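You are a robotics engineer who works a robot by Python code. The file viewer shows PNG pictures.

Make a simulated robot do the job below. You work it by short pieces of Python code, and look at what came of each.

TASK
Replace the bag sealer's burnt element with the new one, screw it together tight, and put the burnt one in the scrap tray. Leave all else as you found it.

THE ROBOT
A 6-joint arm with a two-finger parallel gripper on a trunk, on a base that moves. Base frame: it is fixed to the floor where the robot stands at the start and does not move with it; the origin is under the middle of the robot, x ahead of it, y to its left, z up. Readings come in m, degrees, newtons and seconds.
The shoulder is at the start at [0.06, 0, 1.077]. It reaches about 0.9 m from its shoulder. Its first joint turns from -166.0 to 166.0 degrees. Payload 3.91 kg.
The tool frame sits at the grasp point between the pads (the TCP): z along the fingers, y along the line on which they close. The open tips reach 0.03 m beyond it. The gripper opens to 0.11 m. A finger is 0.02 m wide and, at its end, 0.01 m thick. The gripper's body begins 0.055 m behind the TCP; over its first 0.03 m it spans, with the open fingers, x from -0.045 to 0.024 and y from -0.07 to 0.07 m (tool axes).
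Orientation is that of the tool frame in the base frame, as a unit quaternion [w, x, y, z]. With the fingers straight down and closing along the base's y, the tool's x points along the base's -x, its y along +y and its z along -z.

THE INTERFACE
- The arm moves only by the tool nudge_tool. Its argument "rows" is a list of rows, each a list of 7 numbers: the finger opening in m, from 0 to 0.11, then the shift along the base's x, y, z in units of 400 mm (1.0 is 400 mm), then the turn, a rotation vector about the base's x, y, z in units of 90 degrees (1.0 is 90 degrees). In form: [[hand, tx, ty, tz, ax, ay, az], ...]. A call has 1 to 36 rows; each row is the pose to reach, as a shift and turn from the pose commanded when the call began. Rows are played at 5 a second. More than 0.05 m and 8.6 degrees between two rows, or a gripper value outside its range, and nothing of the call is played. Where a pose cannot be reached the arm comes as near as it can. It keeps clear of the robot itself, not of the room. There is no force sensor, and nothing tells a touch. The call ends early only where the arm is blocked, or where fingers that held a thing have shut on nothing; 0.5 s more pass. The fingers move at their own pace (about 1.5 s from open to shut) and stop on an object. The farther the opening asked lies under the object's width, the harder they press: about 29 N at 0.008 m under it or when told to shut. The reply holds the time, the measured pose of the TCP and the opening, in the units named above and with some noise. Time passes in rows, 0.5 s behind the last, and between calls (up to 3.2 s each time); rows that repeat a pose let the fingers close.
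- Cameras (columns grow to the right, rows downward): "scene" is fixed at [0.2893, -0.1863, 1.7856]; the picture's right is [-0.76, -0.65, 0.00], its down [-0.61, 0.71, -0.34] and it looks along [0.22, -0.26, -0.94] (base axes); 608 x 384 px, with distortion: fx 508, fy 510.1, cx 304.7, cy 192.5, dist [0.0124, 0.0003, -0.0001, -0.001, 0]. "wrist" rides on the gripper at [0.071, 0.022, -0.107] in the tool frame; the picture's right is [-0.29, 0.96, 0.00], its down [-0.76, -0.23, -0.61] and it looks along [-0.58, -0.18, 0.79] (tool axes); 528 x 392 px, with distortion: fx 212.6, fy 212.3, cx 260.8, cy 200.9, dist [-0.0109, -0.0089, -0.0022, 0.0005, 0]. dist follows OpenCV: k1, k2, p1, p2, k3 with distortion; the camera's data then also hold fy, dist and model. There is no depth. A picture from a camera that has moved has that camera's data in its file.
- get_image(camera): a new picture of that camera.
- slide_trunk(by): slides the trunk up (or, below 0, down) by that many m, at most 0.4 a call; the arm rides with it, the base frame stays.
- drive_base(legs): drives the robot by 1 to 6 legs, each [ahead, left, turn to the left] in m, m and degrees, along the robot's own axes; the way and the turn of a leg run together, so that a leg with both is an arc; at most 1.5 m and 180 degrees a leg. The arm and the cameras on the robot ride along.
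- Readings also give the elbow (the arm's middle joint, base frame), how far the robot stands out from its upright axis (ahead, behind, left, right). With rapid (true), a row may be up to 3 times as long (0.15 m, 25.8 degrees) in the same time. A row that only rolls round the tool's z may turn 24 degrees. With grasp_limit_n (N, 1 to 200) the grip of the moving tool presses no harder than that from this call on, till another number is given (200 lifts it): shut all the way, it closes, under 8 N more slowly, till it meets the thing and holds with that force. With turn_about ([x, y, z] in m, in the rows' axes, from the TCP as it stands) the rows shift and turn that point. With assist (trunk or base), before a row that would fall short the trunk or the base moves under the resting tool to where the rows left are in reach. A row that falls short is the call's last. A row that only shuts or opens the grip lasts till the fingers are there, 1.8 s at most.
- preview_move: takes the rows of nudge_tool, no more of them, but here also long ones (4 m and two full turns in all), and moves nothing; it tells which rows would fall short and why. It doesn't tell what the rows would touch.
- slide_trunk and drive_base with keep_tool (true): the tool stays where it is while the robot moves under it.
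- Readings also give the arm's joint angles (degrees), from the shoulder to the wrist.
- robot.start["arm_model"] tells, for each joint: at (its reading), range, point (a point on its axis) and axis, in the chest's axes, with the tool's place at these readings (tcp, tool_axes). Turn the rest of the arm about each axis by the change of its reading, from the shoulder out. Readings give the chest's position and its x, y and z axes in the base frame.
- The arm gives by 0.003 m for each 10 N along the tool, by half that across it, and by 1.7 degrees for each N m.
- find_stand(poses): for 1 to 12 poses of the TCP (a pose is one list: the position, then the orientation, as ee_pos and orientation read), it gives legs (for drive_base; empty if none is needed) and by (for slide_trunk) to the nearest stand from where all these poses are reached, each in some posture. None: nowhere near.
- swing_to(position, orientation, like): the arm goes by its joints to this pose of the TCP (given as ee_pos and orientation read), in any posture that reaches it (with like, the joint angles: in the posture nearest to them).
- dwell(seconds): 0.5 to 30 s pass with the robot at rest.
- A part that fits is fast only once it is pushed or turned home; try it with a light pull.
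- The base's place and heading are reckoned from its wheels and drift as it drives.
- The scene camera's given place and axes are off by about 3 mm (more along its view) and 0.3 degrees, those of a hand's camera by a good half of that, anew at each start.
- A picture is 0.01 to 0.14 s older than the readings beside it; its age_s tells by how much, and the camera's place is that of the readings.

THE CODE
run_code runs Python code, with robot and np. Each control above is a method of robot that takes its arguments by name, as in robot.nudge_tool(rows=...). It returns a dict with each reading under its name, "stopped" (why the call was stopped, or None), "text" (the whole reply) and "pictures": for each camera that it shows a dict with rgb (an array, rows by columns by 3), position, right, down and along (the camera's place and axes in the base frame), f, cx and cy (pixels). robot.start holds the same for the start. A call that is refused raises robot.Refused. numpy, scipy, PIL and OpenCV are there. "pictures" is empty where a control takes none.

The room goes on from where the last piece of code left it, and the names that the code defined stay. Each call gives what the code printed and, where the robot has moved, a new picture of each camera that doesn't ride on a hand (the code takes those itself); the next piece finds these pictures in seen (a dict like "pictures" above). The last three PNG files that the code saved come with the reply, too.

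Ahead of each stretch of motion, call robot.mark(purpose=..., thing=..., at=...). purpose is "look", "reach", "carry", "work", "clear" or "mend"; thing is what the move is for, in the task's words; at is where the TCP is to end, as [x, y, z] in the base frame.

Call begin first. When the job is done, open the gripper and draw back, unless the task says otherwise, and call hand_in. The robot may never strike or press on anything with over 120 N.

Request:
begin()

```text
The code runs in /workdir/runs/start0.
time: 0.0
ee_pos: [0.1491, -0.3974, 1.022]
orientation: [0.0, 0.0, 1.0, -0.001]
gripper_width: 0.1102
joint angles: [77.2, 25.4, 0.0, 94.1, 0.0, 60.5, -77.2]
elbow: [0.0867, -0.1239, 1.4186]
trunk travel left (down, up): [-0.517, 0.073]
robot x, y, heading: [0.003, -0.0, -0.0]
stands out: [0.296, 0.296, 0.296, 0.467]
chest position: [0.0003, -0.0007, 1.0773]
chest axes: [[1.0, 0.0, 0.0001], [0.0, 1.0, 0.0004], [-0.0001, -0.0004, 1.0]]
at 0 s; pictures: scene
```

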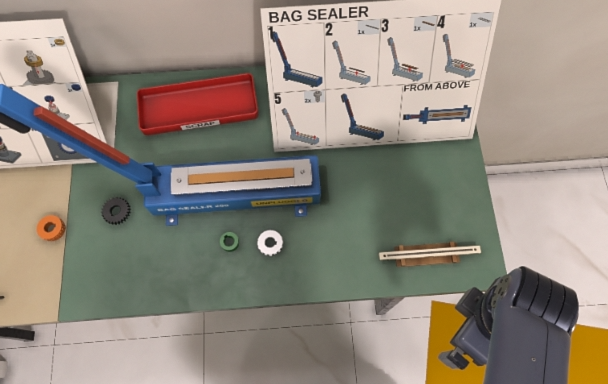

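```python
from PIL import Image
import cv2, json
print({k:v for k,v in robot.start.items() if k not in('pictures',)})
s=robot.get_image(camera='scene'); w=robot.get_image(camera='wrist')
ps=s['pictures']['scene']; pw=w['pictures']['wrist']
print({k:v for k,v in ps.items() if k!='rgb'}); print({k:v for k,v in pw.items() if k!='rgb'})
def crop(img,x0,y0,x1,y1,sc,name):
    c=cv2.resize(img[y0:y1,x0:x1],None,fx=sc,fy=sc,interpolation=cv2.INTER_CUBIC); Image.fromarray(c).save(name)
crop(ps['rgb'],250,0,510,160,5,'a.png')
crop(ps['rgb'],0,60,360,280,4,'b.png')
crop(pw['rgb'],0,0,528,392,2,'c.png')
```

```text
{'stopped': None, 'text': 'time: 0.0\nee_pos: [0.1491, -0.3974, 1.022]\norientation: [0.0, 0.0, 1.0, -0.001]\ngripper_width: 0.1102\njoint angles: [77.2, 25.4, 0.0, 94.1, 0.0, 60.5, -77.2]\nelbow: [0.0867, -0.1239, 1.4186]\ntrunk travel left (down, up): [-0.517, 0.073]\nrobot x, y, heading: [0.003, -0.0, -0.0]\nstands out: [0.296, 0.296, 0.296, 0.467]\nchest position: [0.0003, -0.0007, 1.0773]\nchest axes: [[1.0, 0.0, 0.0001], [0.0, 1.0, 0.0004], [-0.0001, -0.0004, 1.0]]', 'time': 0.0, 'ee_pos': [0.1491, -0.3974, 1.022], 'orientation': [0.0, 0.0, 1.0, -0.001], 'gripper_width': 0.1102, 'joint angles': [77.2, 25.4, 0.0, 94.1, 0.0, 60.5, -77.2], 'elbow': [0.0867, -0.1239, 1.4186], 'trunk travel left (down, up)': [-0.517, 0.073], 'robot x, y, heading': [0.003, -0.0, -0.0], 'stands out': [0.296, 0.296, 0.296, 0.467], 'chest position': [0.0003, -0.0007, 1.0773], 'chest axes': [[1.0, 0.0, 0.0001], [0.0, 1.0, 0.0004], [-0.0001, -0.0004, 1.0]], 'arm_model': {'at': [77.22, 25.4, 0.0, 94.1, -0.01, 60.5, -77.21], 'range': [[-164.0, 164.0], [-84.0, 118.0], [0.0, 0.0], [2.0, 152.0], [-164.0, 164.0], [-115.0, 115.0], [-172.0, 172.0]], 'point': [[0.0601, 0.0004, -0.1655], [0.0601, 0.0005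, 0.0002], [0.0705, -0.0452, 0.0988], [0.0887, -0.1252, 0.3419], [0.1061, -0.2021, 0.2629], [0.1501, -0.3961, 0.1505], [0.1501, -0.3961, 0.0805]], 'axis': [[-0.0001, -0.0004, -1.0], [0.9752, 0.2212, -0.0002], [0.0, 0.0, 0.0], [0.9752, 0.2212, -0.0002], [0.1925, -0.849, -0.492], [0.9752, 0.2213, -0.0003], [-0.0002, -0.0005, -1.0]], 'slides': [False, False, False, False, False, False, False], 'tcp': [0.15, -0.3962, -0.0545], 'tool_axes': [[-1.0, 0.0001, 0.0002], [0.0001, 1.0, -0.0005], [-0.0002, -0.0005, -1.0]]}}
{'position': array([ 0.2893, -0.1863,  1.7856]), 'right': array([-0.7569, -0.6535,  0.    ]), 'down': array([-0.614 ,  0.7112, -0.3422]), 'along': array([ 0.2237, -0.2591, -0.9396]), 'f': 508.0, 'cx': 304.7, 'cy': 192.5, 'fy': 510.1, 'dist': array([ 0.0124,  0.0003, -0.0001, -0.001 ,  0.    ]), 'model': 'radial', 'age_s': 0.04}
{'position': array([ 0.0777, -0.3765,  1.1272]), 'right': array([2.887e-01, 9.575e-01, 5.000e-04]), 'down': array([ 0.76  , -0.2295,  0.6081]), 'along': array([ 0.5822, -0.1752, -0.7939]), 'f': 212.6, 'cx': 260.8, 'cy': 200.9, 'fy': 212.3, 'dist': array([-0.0109, -0.0089, -0.0022,  0.0005,  0.    ]), 'model': 'radial', 'age_s': 0.024}
at 0 s; pictures: a.png, b.png, c.png
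```

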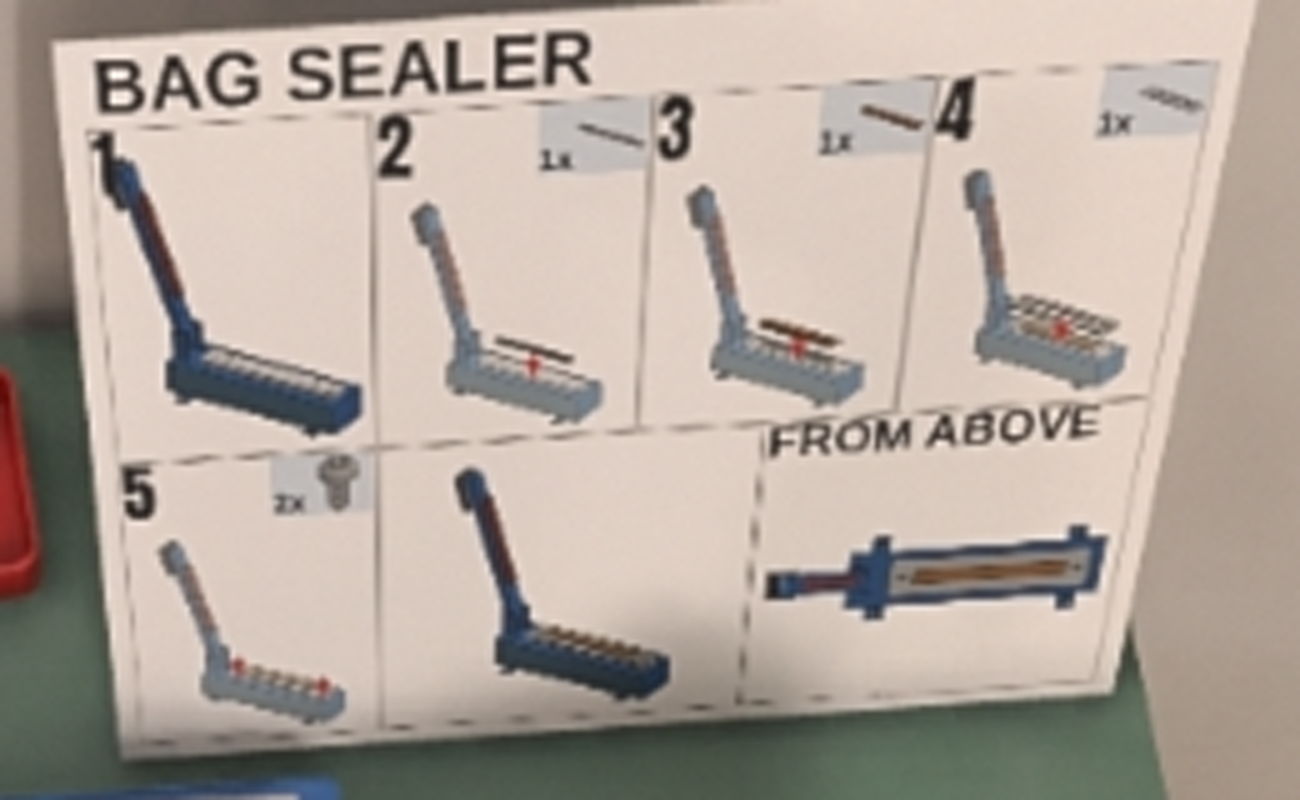

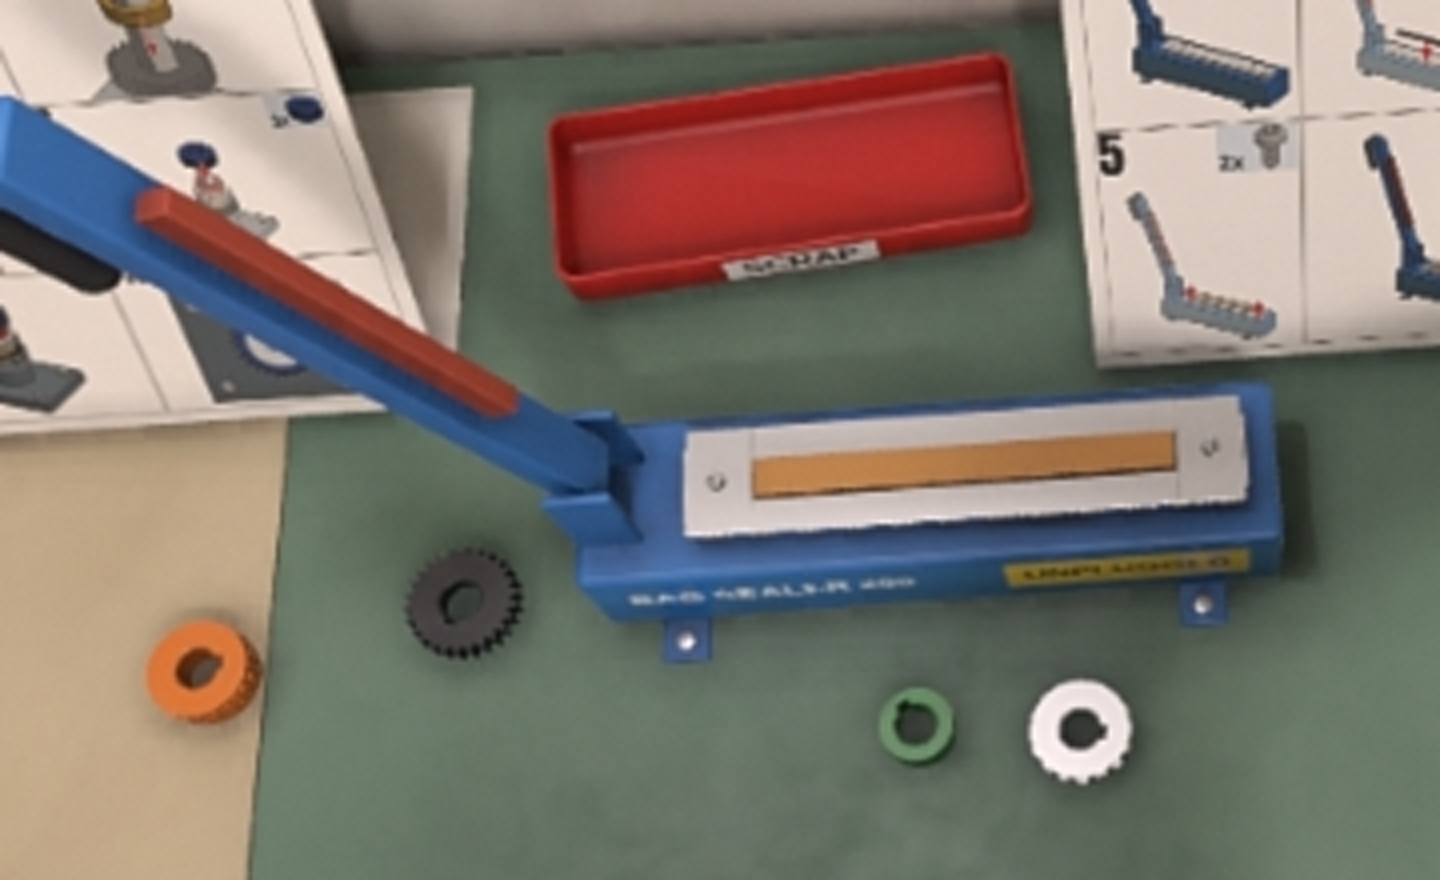

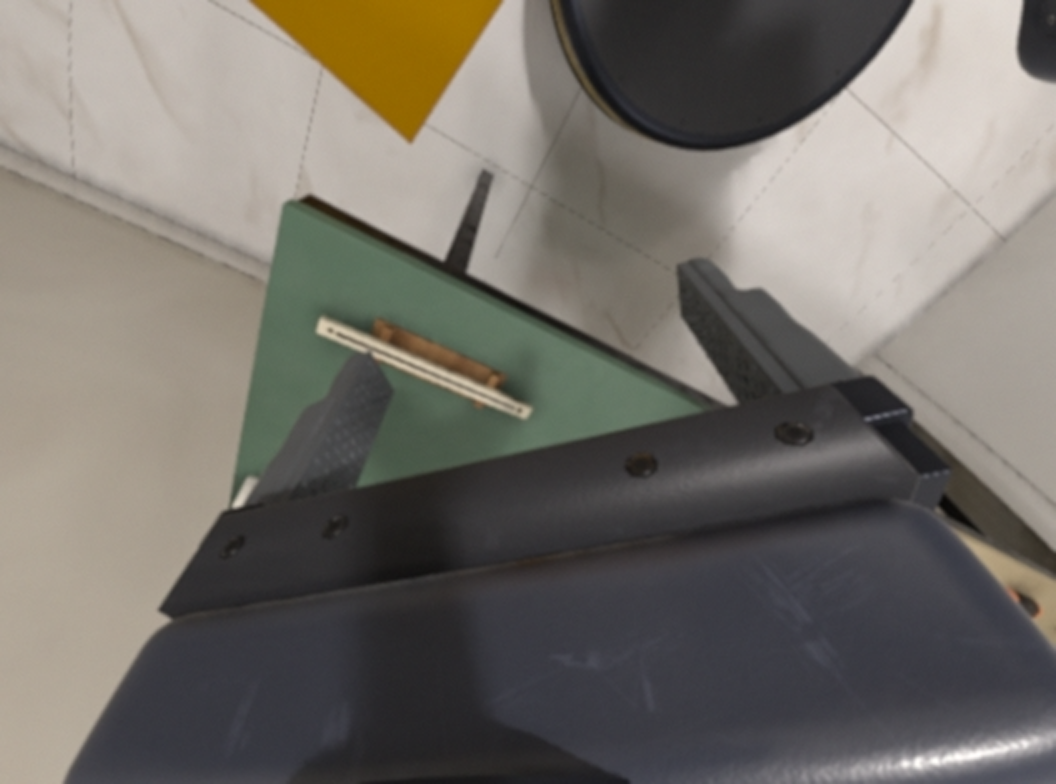

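```python
def grab(cam,n=4):
    ims=[];P=[]
    for i in range(n):
        p=robot.get_image(camera=cam)['pictures'][cam]; ims.append(p['rgb'].astype(np.float32)); P.append(p)
    p=dict(P[-1]); p['rgb']=np.clip(np.mean(ims,0),0,255).astype(np.uint8)
    for k in ('position','right','down','along'): p[k]=np.mean([q[k] for q in P],0)
    return p
def Rcam(p):
    R=np.array([p['right'],p['down'],p['along']]).T
    U,_,Vt=np.linalg.svd(R); return U@Vt
def Kc(p): return np.array([[p['f'],0,p['cx']],[0,p['fy'],p['cy']],[0,0,1.]])
def ray(p,u,v):
    xy=cv2.undistortPoints(np.array([[[u,v]]],float),Kc(p),np.array(p['dist'],float))[0,0]
    d=Rcam(p)@np.array([xy[0],xy[1],1]); return np.array(p['position']),d/np.linalg.norm(d)
def onz(p,u,v,z):
    o,d=ray(p,u,v); return o+d*(z-o[2])/d[2]
def proj(p,X):
    X=np.atleast_2d(np.array(X,float)); Xc=(X-p['position'])@Rcam(p)
    uv,_=cv2.projectPoints(Xc,np.zeros(3),np.zeros(3),Kc(p),np.array(p['dist'],float)); return uv[:,0]
def tri(*rs):
    A=np.zeros((3,3));b=np.zeros(3)
    for o,d in rs:
        M=np.eye(3)-np.outer(d,d);A+=M;b+=M@o
    X=np.linalg.solve(A,b); return X,[round(float(np.linalg.norm(np.cross(X-o,d))),4) for o,d in rs]
np.set_printoptions(precision=4,suppress=True)
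S0=grab('scene',8); W0=grab('wrist',8)
print(tri(ray(S0,385,256),ray(W0,260,205)), tri(ray(S0,475,249),ray(W0,165,165)))
print(tri(ray(S0,505,278),ray(W0,145,101)))
crop(S0['rgb'],0,0,608,384,2.5,'a.png')
crop(S0['rgb'],0,260,120,384,7,'b.png')
crop(S0['rgb'],360,220,520,300,8,'c.png')
print(robot.get_image(camera='scene')['text'])
```

```text
(array([ 0.3163, -0.4532,  0.8152]), [0.0035, 0.0035]) (array([ 0.1926, -0.5834,  0.8063]), [0.003, 0.003])
(array([ 0.1005, -0.6113,  0.7075]), [0.0051, 0.0051])
taken
at 0 s; pictures: a.png, b.png, c.png
```

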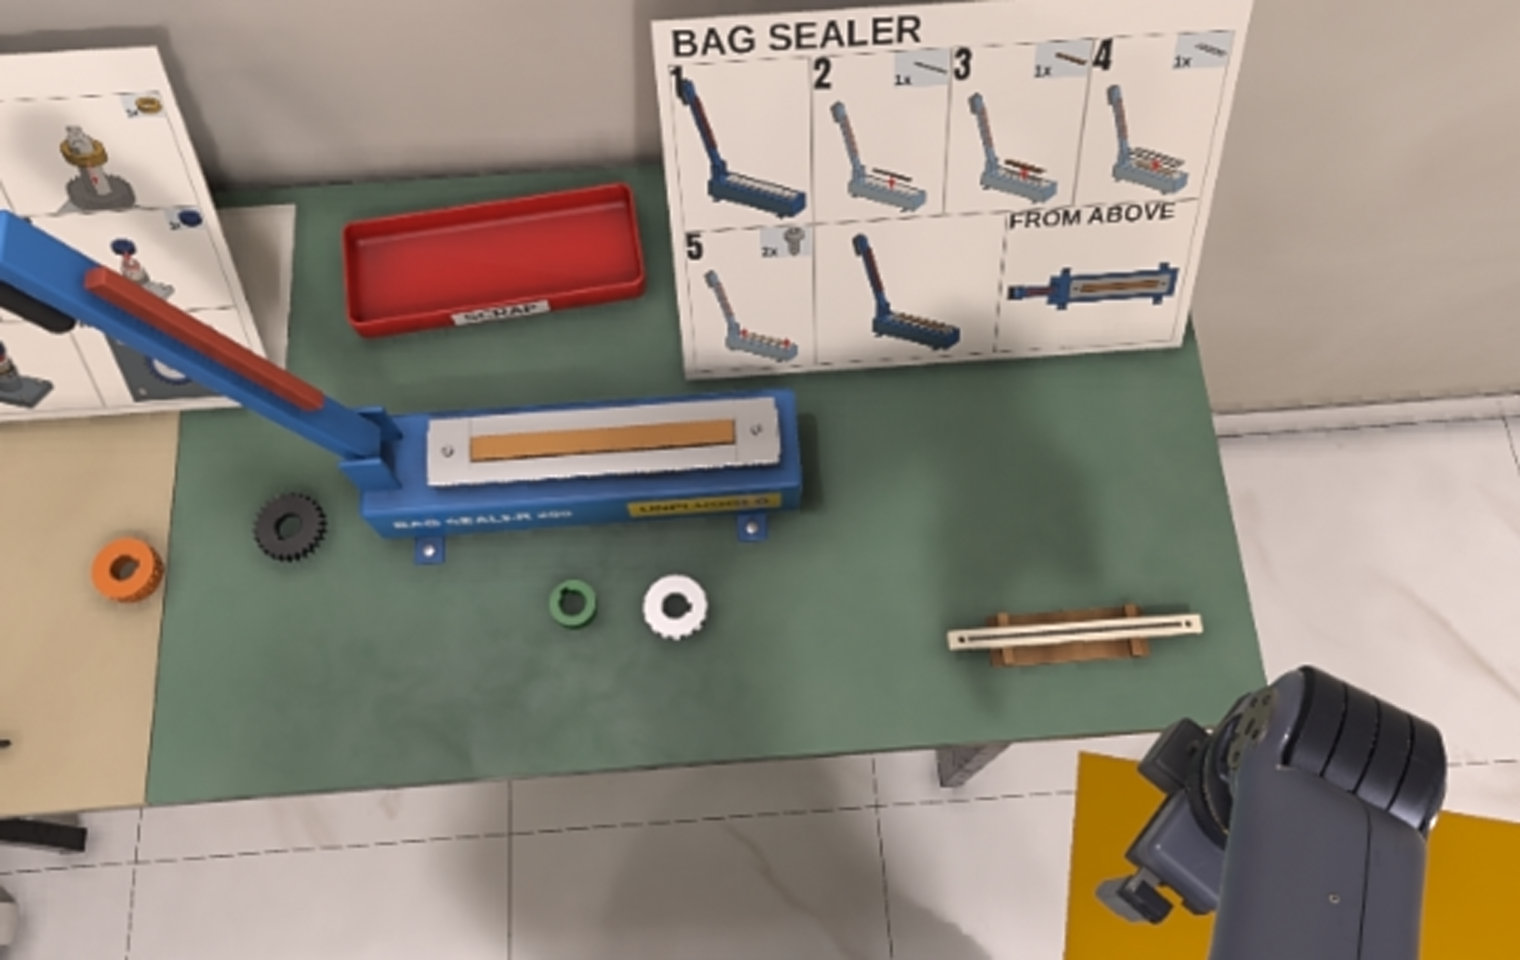

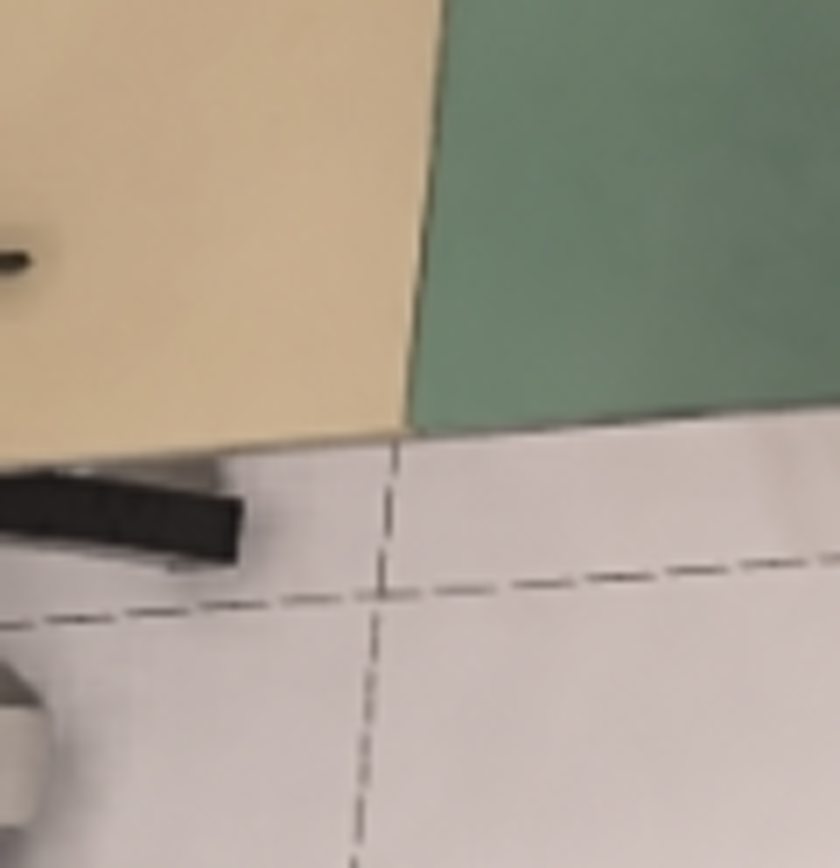

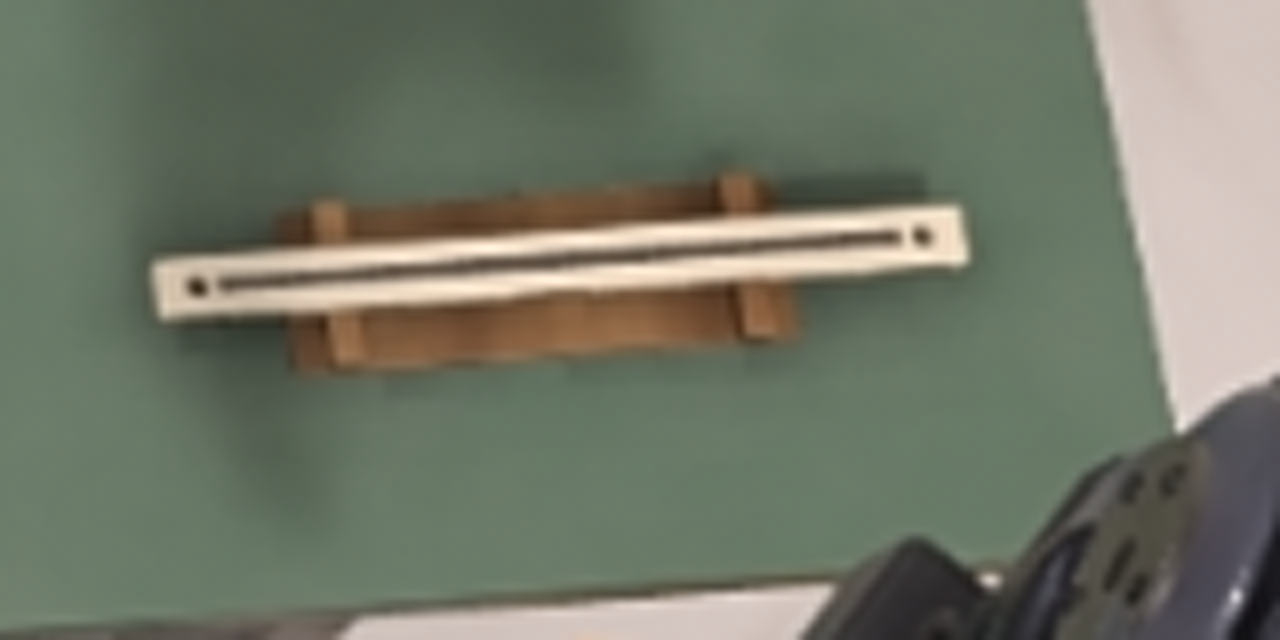

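```python
zt=0.79
for n,(u,v,z) in dict(edgeL=(58.5,322,zt),edgeR=(485,292,zt),backL=(100,76,zt),backR=(265,65,zt),tip=(2,297,zt),scrL=(179,180.3,zt+.07),scrR=(302.5,171.5,zt+.07),footL=(171.5,220,zt),footR=(300.7,211,zt),tray=(198,106,zt),green=(229,241,zt+.01),white=(270,242,zt+.01),black=(116,210,zt+.01),orange=(50,227,zt+.02),cardL=(275,152,zt),cardR=(473,139,zt)).items():
    print(n,onz(S0,u,v,z))
print(onz(W0,512,302,zt+.02))
crop(W0['rgb'],428,200,528,360,6,'a.png')
crop(W0['rgb'],110,80,370,260,5,'b.png')
```

```text
edgeL [0.7098 0.0424 0.79  ]
edgeR [ 0.1267 -0.5348  0.79  ]
backL [ 1.0601 -0.3696  0.79  ]
backR [ 0.7975 -0.6358  0.79  ]
tip [0.8285 0.0826 0.79  ]
scrL [ 0.712  -0.3002  0.86  ]
scrR [ 0.5415 -0.4718  0.86  ]
footL [ 0.6933 -0.238   0.79  ]
footR [ 0.5062 -0.4249  0.79  ]
tray [ 0.8385 -0.4601  0.79  ]
green [ 0.5712 -0.2818  0.8   ]
white [ 0.5079 -0.3337  0.8   ]
black [ 0.7897 -0.1787  0.8   ]
orange [ 0.8569 -0.0698  0.81  ]
cardL [ 0.6348 -0.4889  0.79  ]
cardR [ 0.3305 -0.7922  0.79  ]
[0.9419 0.2093 0.81  ]
at 0 s; pictures: a.png, b.png
```

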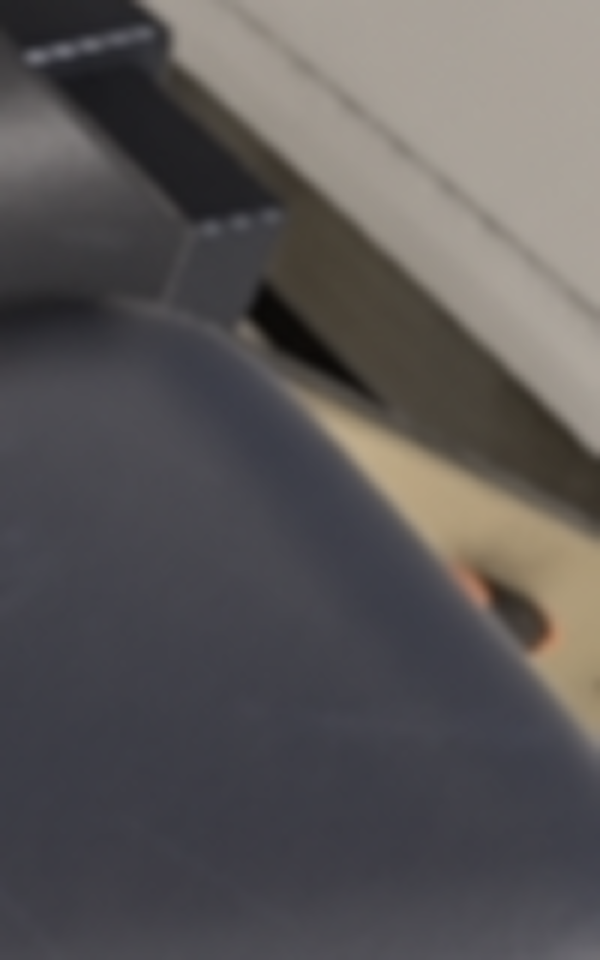

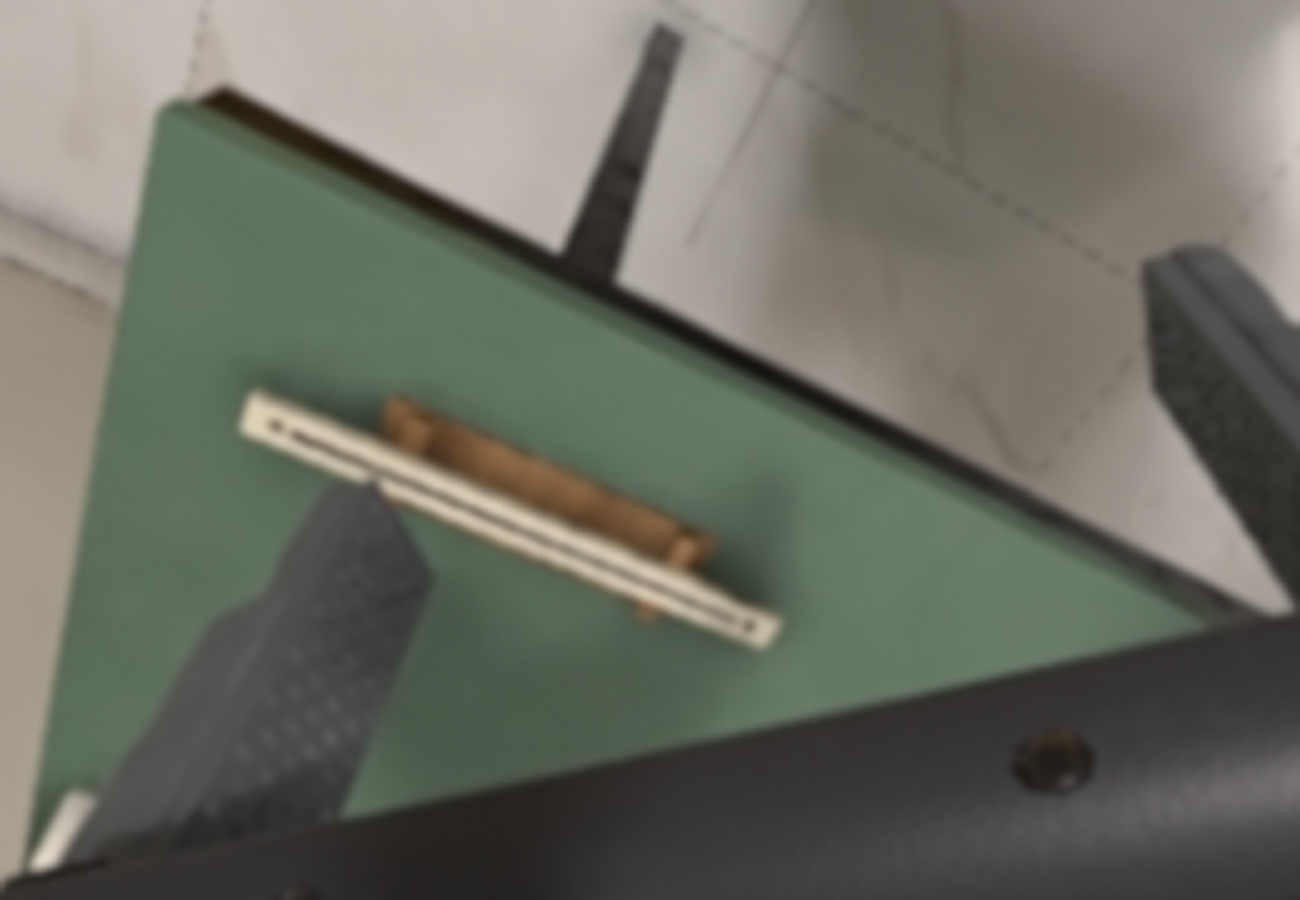

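```python
from scipy.spatial.transform import Rotation as Rot, Slerp
ang=np.arctan2(0.0424+0.5348,0.7098-0.1267); print(np.degrees(ang))
U=np.array([np.cos(ang),np.sin(ang),0]); N=np.array([np.sin(ang),-np.cos(ang),0]); Z=np.array([0,0,1.])
def T(X): X=np.array(X); return np.stack([X@N,X@U,X@Z],-1)
def B(n,u,z): return n*N+u*U+z*Z
for n,(u,v,z) in dict(leg=(34,337,0),gray=(6,368,0),gray2=(6,368,.3),leg2=(380,312,0),yellow=(432,301,0)).items(): print(n,T(onz(S0,u,v,z)))
for n,(u,v,z) in dict(leg2=(243,86,0),yel=(206,71,0),cab=(437,177,0),cab2=(437,177,.79),cab3=(527,105,0),cab4=(527,245,0),blk=(512,35,0),base=(355,74,0.2)).items(): print(n,T(onz(W0,u,v,z)))
def ortho(p,n0,n1,u0,u1,z,res=0.001,grid=0.05,name=None):
    ns=np.arange(n1,n0,-res); us=np.arange(u1,u0,-res)
    UU,NN=np.meshgrid(us,ns); X=NN[...,None]*N+UU[...,None]*U+z*Z
    uv=proj(p,X.reshape(-1,3)).reshape(len(ns),len(us),2).astype(np.float32)
    im=cv2.remap(p['rgb'],uv[...,0],uv[...,1],cv2.INTER_CUBIC)
    if grid:
        ov=im.copy()
        for g in np.arange(np.ceil(n0/grid)*grid,n1,grid):
            y=int(round((n1-g)/res)); cv2.line(ov,(0,y),(len(us),y),(255,255,0),1)
        for g in np.arange(np.ceil(u0/grid)*grid,u1,grid):
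            x=int(round((u1-g)/res)); cv2.line(ov,(x,0),(x,len(ns)),(255,255,0),1)
        im=cv2.addWeighted(im,.75,ov,.25,0)
        for g in np.arange(np.ceil(n0/grid)*grid,n1,grid):
            y=int(round((n1-g)/res)); cv2.putText(im,'%.3f'%g,(0,y),0,.4,(255,0,255),1)
        for g in np.arange(np.ceil(u0/grid)*grid,u1,grid):
            x=int(round((u1-g)/res)); cv2.putText(im,'%.3f'%g,(x,12),0,.4,(255,0,255),1)
    if name: Image.fromarray(im).save(name)
    return im
ortho(S0,0.4,1.1,-0.4,0.8,0.79,name='a.png')
crop(W0['rgb'],328,0,528,330,4,'b.png')
```

```text
44.70865966934391
leg [ 0.5313  0.9761 -0.    ]
gray [0.4387 1.056  0.    ]
gray2 [0.4214 0.8911 0.3   ]
leg2 [ 0.5319 -0.199   0.    ]
yellow [ 0.5567 -0.3834  0.    ]
leg2 [ 0.5193 -0.1979  0.    ]
yel [ 0.5441 -0.3732  0.    ]
cab [0.3955 1.0776 0.    ]
cab2 [0.3441 0.1754 0.79  ]
cab3 [-0.1218  1.1175  0.    ]
cab4 [0.4291 2.4075 0.    ]
blk [-0.2419  0.7335  0.    ]
base [0.2445 0.1543 0.2   ]
at 0 s; pictures: a.png, b.png
```

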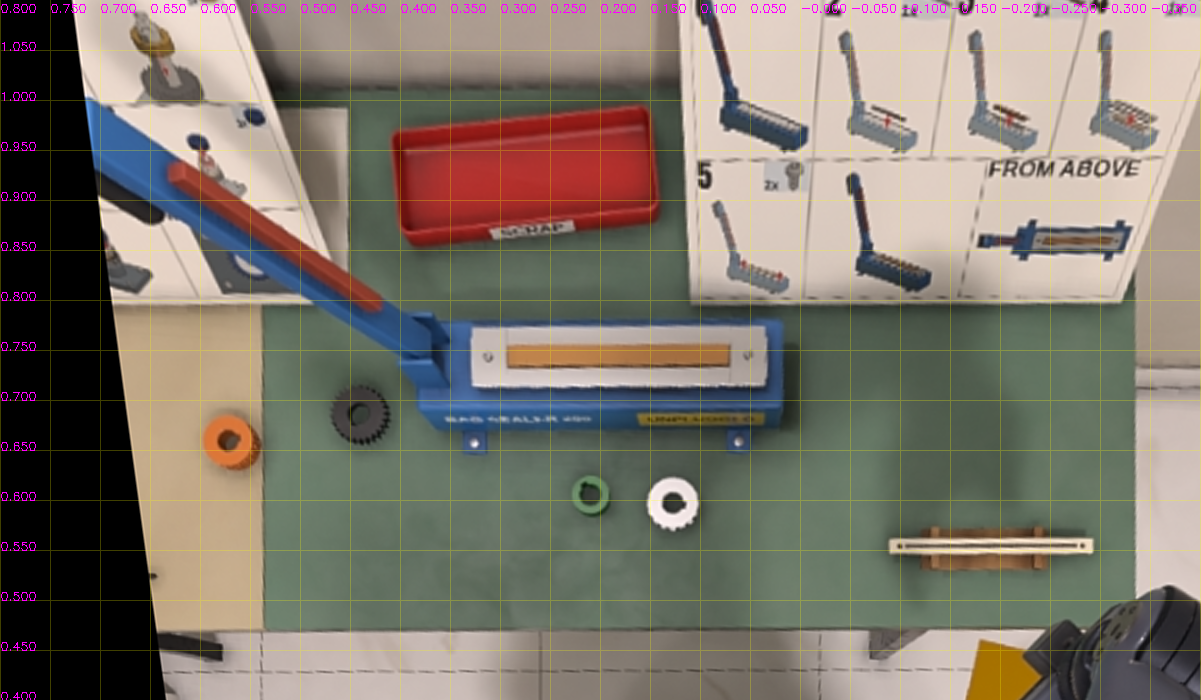

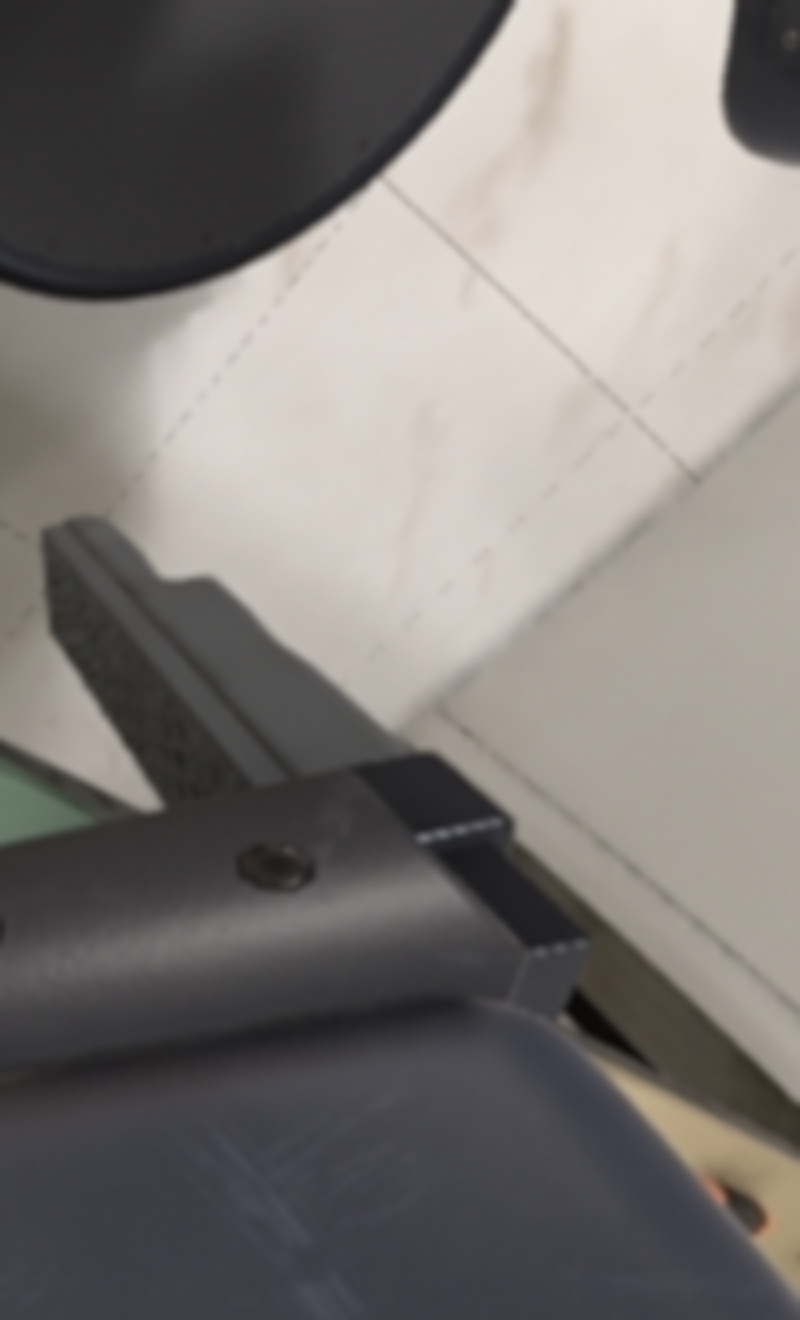

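```python
d=B(0.12,0.45,0)
robot.mark(purpose='reach',thing='screwdriver',at=list(np.array(robot.start['ee_pos'])+d))
r=robot.drive_base(legs=[[float(d[0]),float(d[1]),0]])
print(r['text']); print(r['pictures'].keys())
S1=grab('scene',6); W1=grab('wrist',6)
print({k:v for k,v in S1.items() if k!='rgb'})
crop(S1['rgb'],0,0,608,384,2.5,'a.png'); crop(W1['rgb'],0,0,528,392,2.5,'b.png')
```

```text
time: 2.9
ee_pos: [0.5591, -0.1638, 1.0212]
orientation: [0.0, 0.001, 1.0, -0.001]
gripper_width: 0.1102
joint angles: [77.2, 25.4, 0.0, 94.1, 0.0, 60.5, -77.2]
elbow: [0.4987, 0.1087, 1.4212]
trunk travel left (down, up): [-0.517, 0.073]
robot x, y, heading: [0.4121, 0.2353, -0.4]
stands out: [0.296, 0.296, 0.296, 0.467]
chest position: [0.4104, 0.2323, 1.0772]
chest axes: [[1.0, -0.0019, 0.0003], [0.0019, 1.0, 0.0006], [-0.0003, -0.0006, 1.0]]
dict_keys([])
{'position': array([ 0.2893, -0.1863,  1.7856]), 'right': array([-0.7569, -0.6535,  0.    ]), 'down': array([-0.614 ,  0.7112, -0.3422]), 'along': array([ 0.2237, -0.2591, -0.9396]), 'f': 508.0, 'cx': 304.7, 'cy': 192.5, 'fy': 510.1, 'dist': array([ 0.0124,  0.0003, -0.0001, -0.001 ,  0.    ]), 'model': 'radial', 'age_s': 0.045}
at 3 s; pictures: scene, a.png, b.png
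```

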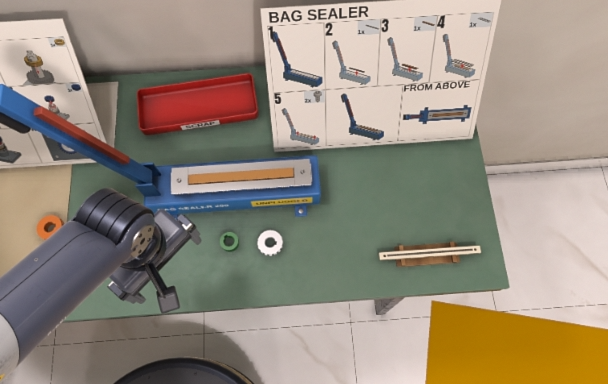

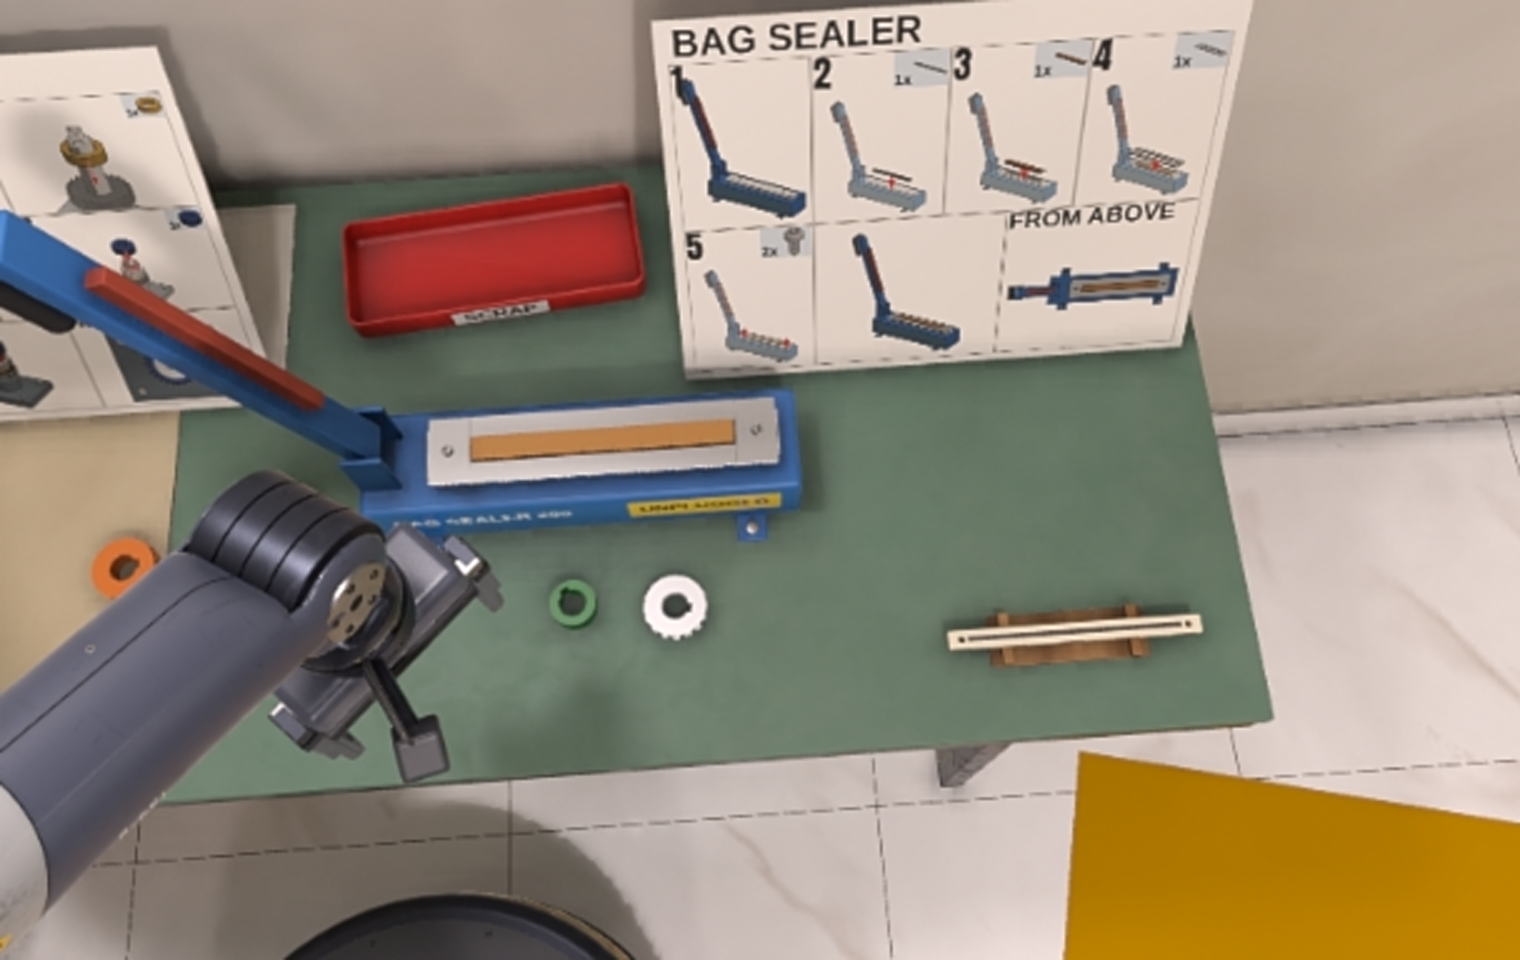

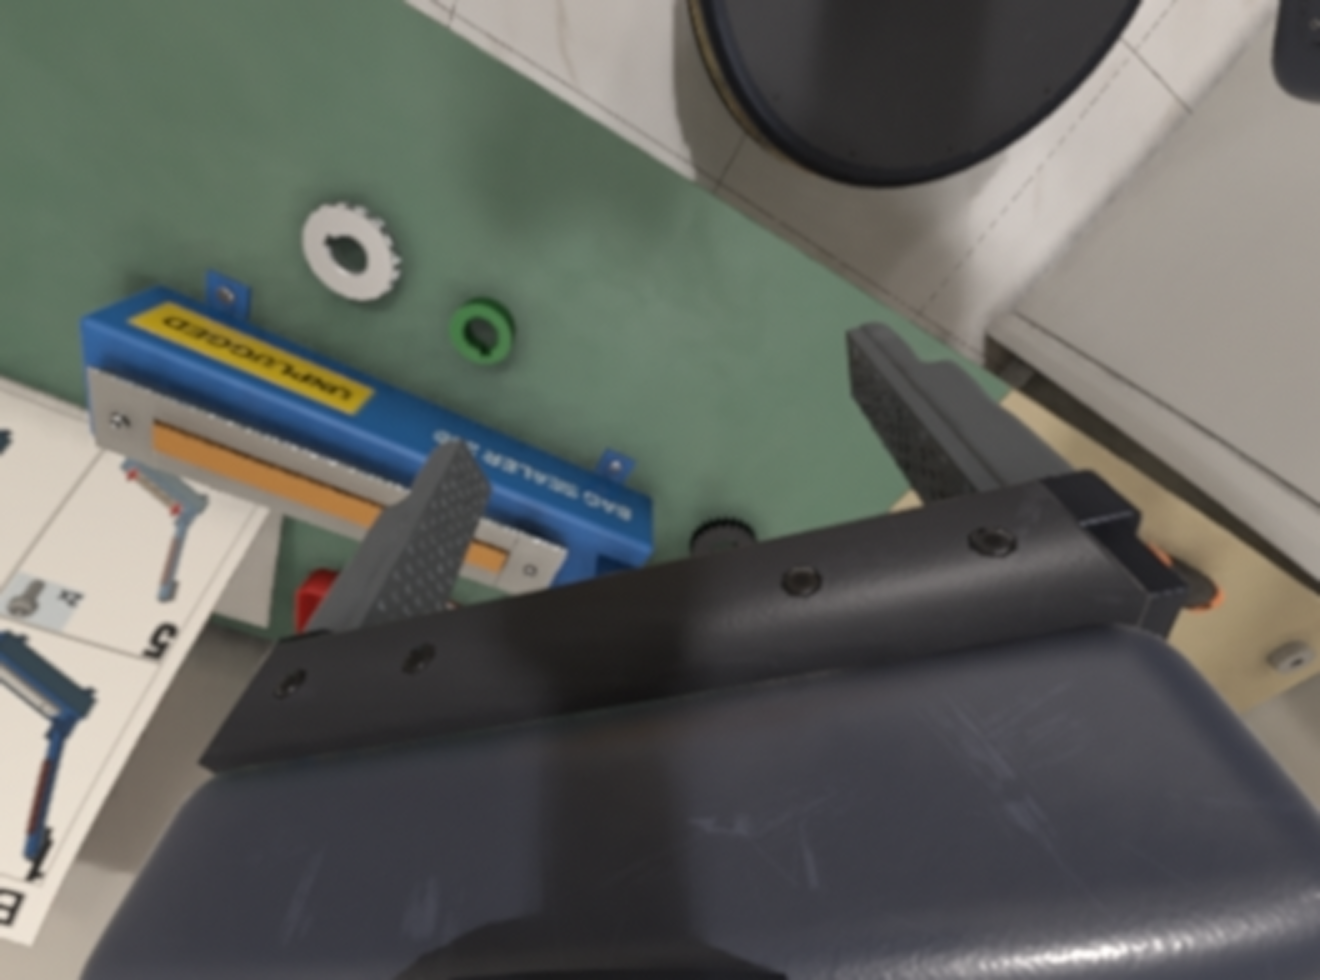

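```python
for n,a,b in [('scrR',(302.3,171.4),(119/2.5,420/2.5)),('scrL',(178.8,180),(530/2.5,570/2.5)),('footR',(300.4,210.8),(226/2.5,295/2.5)),('footL',(171.3,219.8),(616/2.5,465/2.5)),('white',(269.8,242),(347/2.5,254/2.5)),('green',(228.7,240.7),(481/2.5,334/2.5))]:
    X,e=tri(ray(S0,*a),ray(W1,*b)); print(n,T(X),e)
X,e=tri(ray(S1,508.6,287.2),ray(W0,143.5,100.7)); print('corner',T(X),e)
X,e=tri(ray(W0,428+545/6,200+640/6),ray(W1,1215/2.5,602/2.5)); print('handle end',T(X),e)
print(T(onz(W1,1215/2.5,602/2.5,.805)),T(onz(W1,1240/2.5,712/2.5,.79)),T(onz(W1,1319/2.5,675/2.5,.79)),T(onz(W1,1293/2.5,660/2.5,.8)))
P=[robot.get_image(camera='wrist') for i in range(5)]
print([p['pictures']['wrist']['position'] for p in P]); print(P[0].keys())
AM=robot.start['arm_model']
at=np.array(AM['at']); PT=np.array(AM['point']); AX=np.array(AM['axis']); RG=np.array(AM['range'])
def fk(q,all=False):
    R=np.eye(3); t=np.zeros(3); pts=[]
    for i in range(7):
        pts.append(R@PT[i]+t)
        if i==2: continue
        Ri=Rot.from_rotvec(AX[i]/np.linalg.norm(AX[i])*np.radians(q[i]-at[i])).as_matrix()
        t=t+R@(PT[i]-Ri@PT[i]); R=R@Ri
    p=R@np.array(AM['tcp'])+t; Rt=R@np.array(AM['tool_axes']).T
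    return (p,Rt,np.array(pts)) if all else (p,Rt)
from scipy.optimize import least_squares
last=r
def ik(p,R,q0,chest=None):
    c=np.array(last['chest position']) if chest is None else np.array(chest)
    Rc=np.array(last['chest axes']).T
    idx=[0,1,3,4,5,6]
    def f(x):
        q=np.zeros(7); q[idx]=x; pp,RR=fk(q)
        return np.r_[(Rc@pp+c-p)*5,Rot.from_matrix(Rc@RR@R.T).as_rotvec()]
    x0=np.clip(np.array(q0,float)[idx],RG[idx,0]+.01,RG[idx,1]-.01)
    s=least_squares(f,x0,bounds=(RG[idx,0],RG[idx,1])); q=np.zeros(7); q[idx]=s.x
    return q,float(np.linalg.norm(s.fun))
def q2R(q): return Rot.from_quat([q[1],q[2],q[3],q[0]]).as_matrix()
def R2q(R): q=Rot.from_matrix(R).as_quat(); return [float(q[3]),float(q[0]),float(q[1]),float(q[2])]
print(ik(np.array(r['ee_pos']),q2R(r['orientation']),at))
crop(W1['rgb'],20,100,280,250,5,'a.png')
```

```text
scrR [0.7103 0.0525 0.8715] [0.0018, 0.0018]
scrL [0.7123 0.2946 0.8667] [0.001, 0.001]
footR [0.6555 0.0606 0.7936] [0.0019, 0.0019]
footL [0.6614 0.3301 0.7779] [0.0012, 0.0012]
white [0.5928 0.1259 0.7997] [0.0018, 0.0018]
green [0.6033 0.2083 0.7946] [0.0011, 0.0011]
corner [ 0.4767 -0.3367  0.7735] [0.0037, 0.0037]
handle end [0.5153 0.8532 0.8185] [0.0012, 0.0012]
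[0.5194 0.8787 0.805 ] [0.6189 1.1529 0.79  ] [0.532  1.1657 0.79  ] [0.5302 1.0727 0.8   ]
[array([ 0.4885, -0.1428,  1.1288]), array([ 0.4885, -0.1428,  1.1288]), array([ 0.4885, -0.1428,  1.1288]), array([ 0.4885, -0.1428,  1.1288]), array([ 0.4885, -0.1428,  1.1288])]
dict_keys(['stopped', 'text', 'taken', 'pictures'])
(array([ 77.2706,  25.4032,   0.    ,  94.3656,  -0.0469,  60.1151,
       -77.2422]), 2.586880740124315e-09)
at 3 s; pictures: a.png
```

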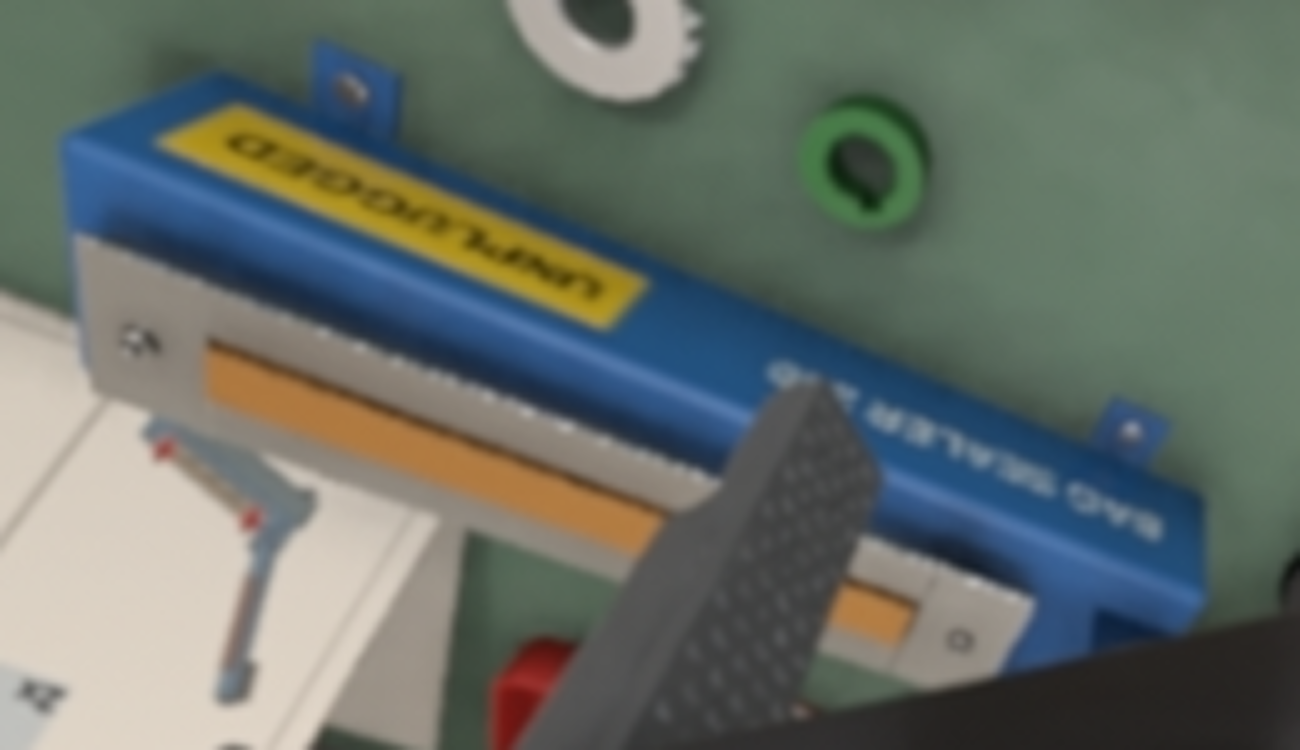

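```python
for a in [(988,335),(1015,313),(1290,25)]: print(T(onz(W1,a[0]/2.5,a[1]/2.5,0)))
def onu(p,u,v,uu):
    o,d=ray(p,u,v); return o+d*(uu-o@U)/(d@U)
def onn(p,u,v,nn):
    o,d=ray(p,u,v); return o+d*(nn-o@N)/(d@N)
print(T(onu(W1,1319/2.5,542/2.5,1.06)),T(onu(W0,527,200+455/6,1.06)),T(onu(W1,1319/2.5,120/2.5,1.06)))
# lever
for a in [(150,180),(127,160),(36,110),(3,88)]: print('lever',T(onn(S0,*a,0.712)))
# card top
for z in (1.0,1.05,1.1): print(T(onz(S0,261,8,z)),T(onz(S0,63,18,z)))
crop(W1['rgb'],368,0,528,320,4,'a.png')
```

```text
[0.4578 1.0805 0.    ]
[0.3969 1.0931 0.    ]
[-0.1853  1.1216  0.    ]
[0.4279 1.06   0.7182] [0.4551 1.06   0.6778] [0.001  1.06   0.2652]
lever [0.712  0.3464 0.8761]
lever [0.712  0.3585 0.973 ]
lever [0.712  0.4244 1.1557]
lever [0.712  0.4373 1.2141]
[0.996  0.1122 1.    ] [0.997  0.4819 1.    ]
[0.954  0.1098 1.05  ] [0.9549 0.456  1.05  ]
[0.912  0.1074 1.1   ] [0.9128 0.43   1.1   ]
at 3 s; pictures: a.png
```

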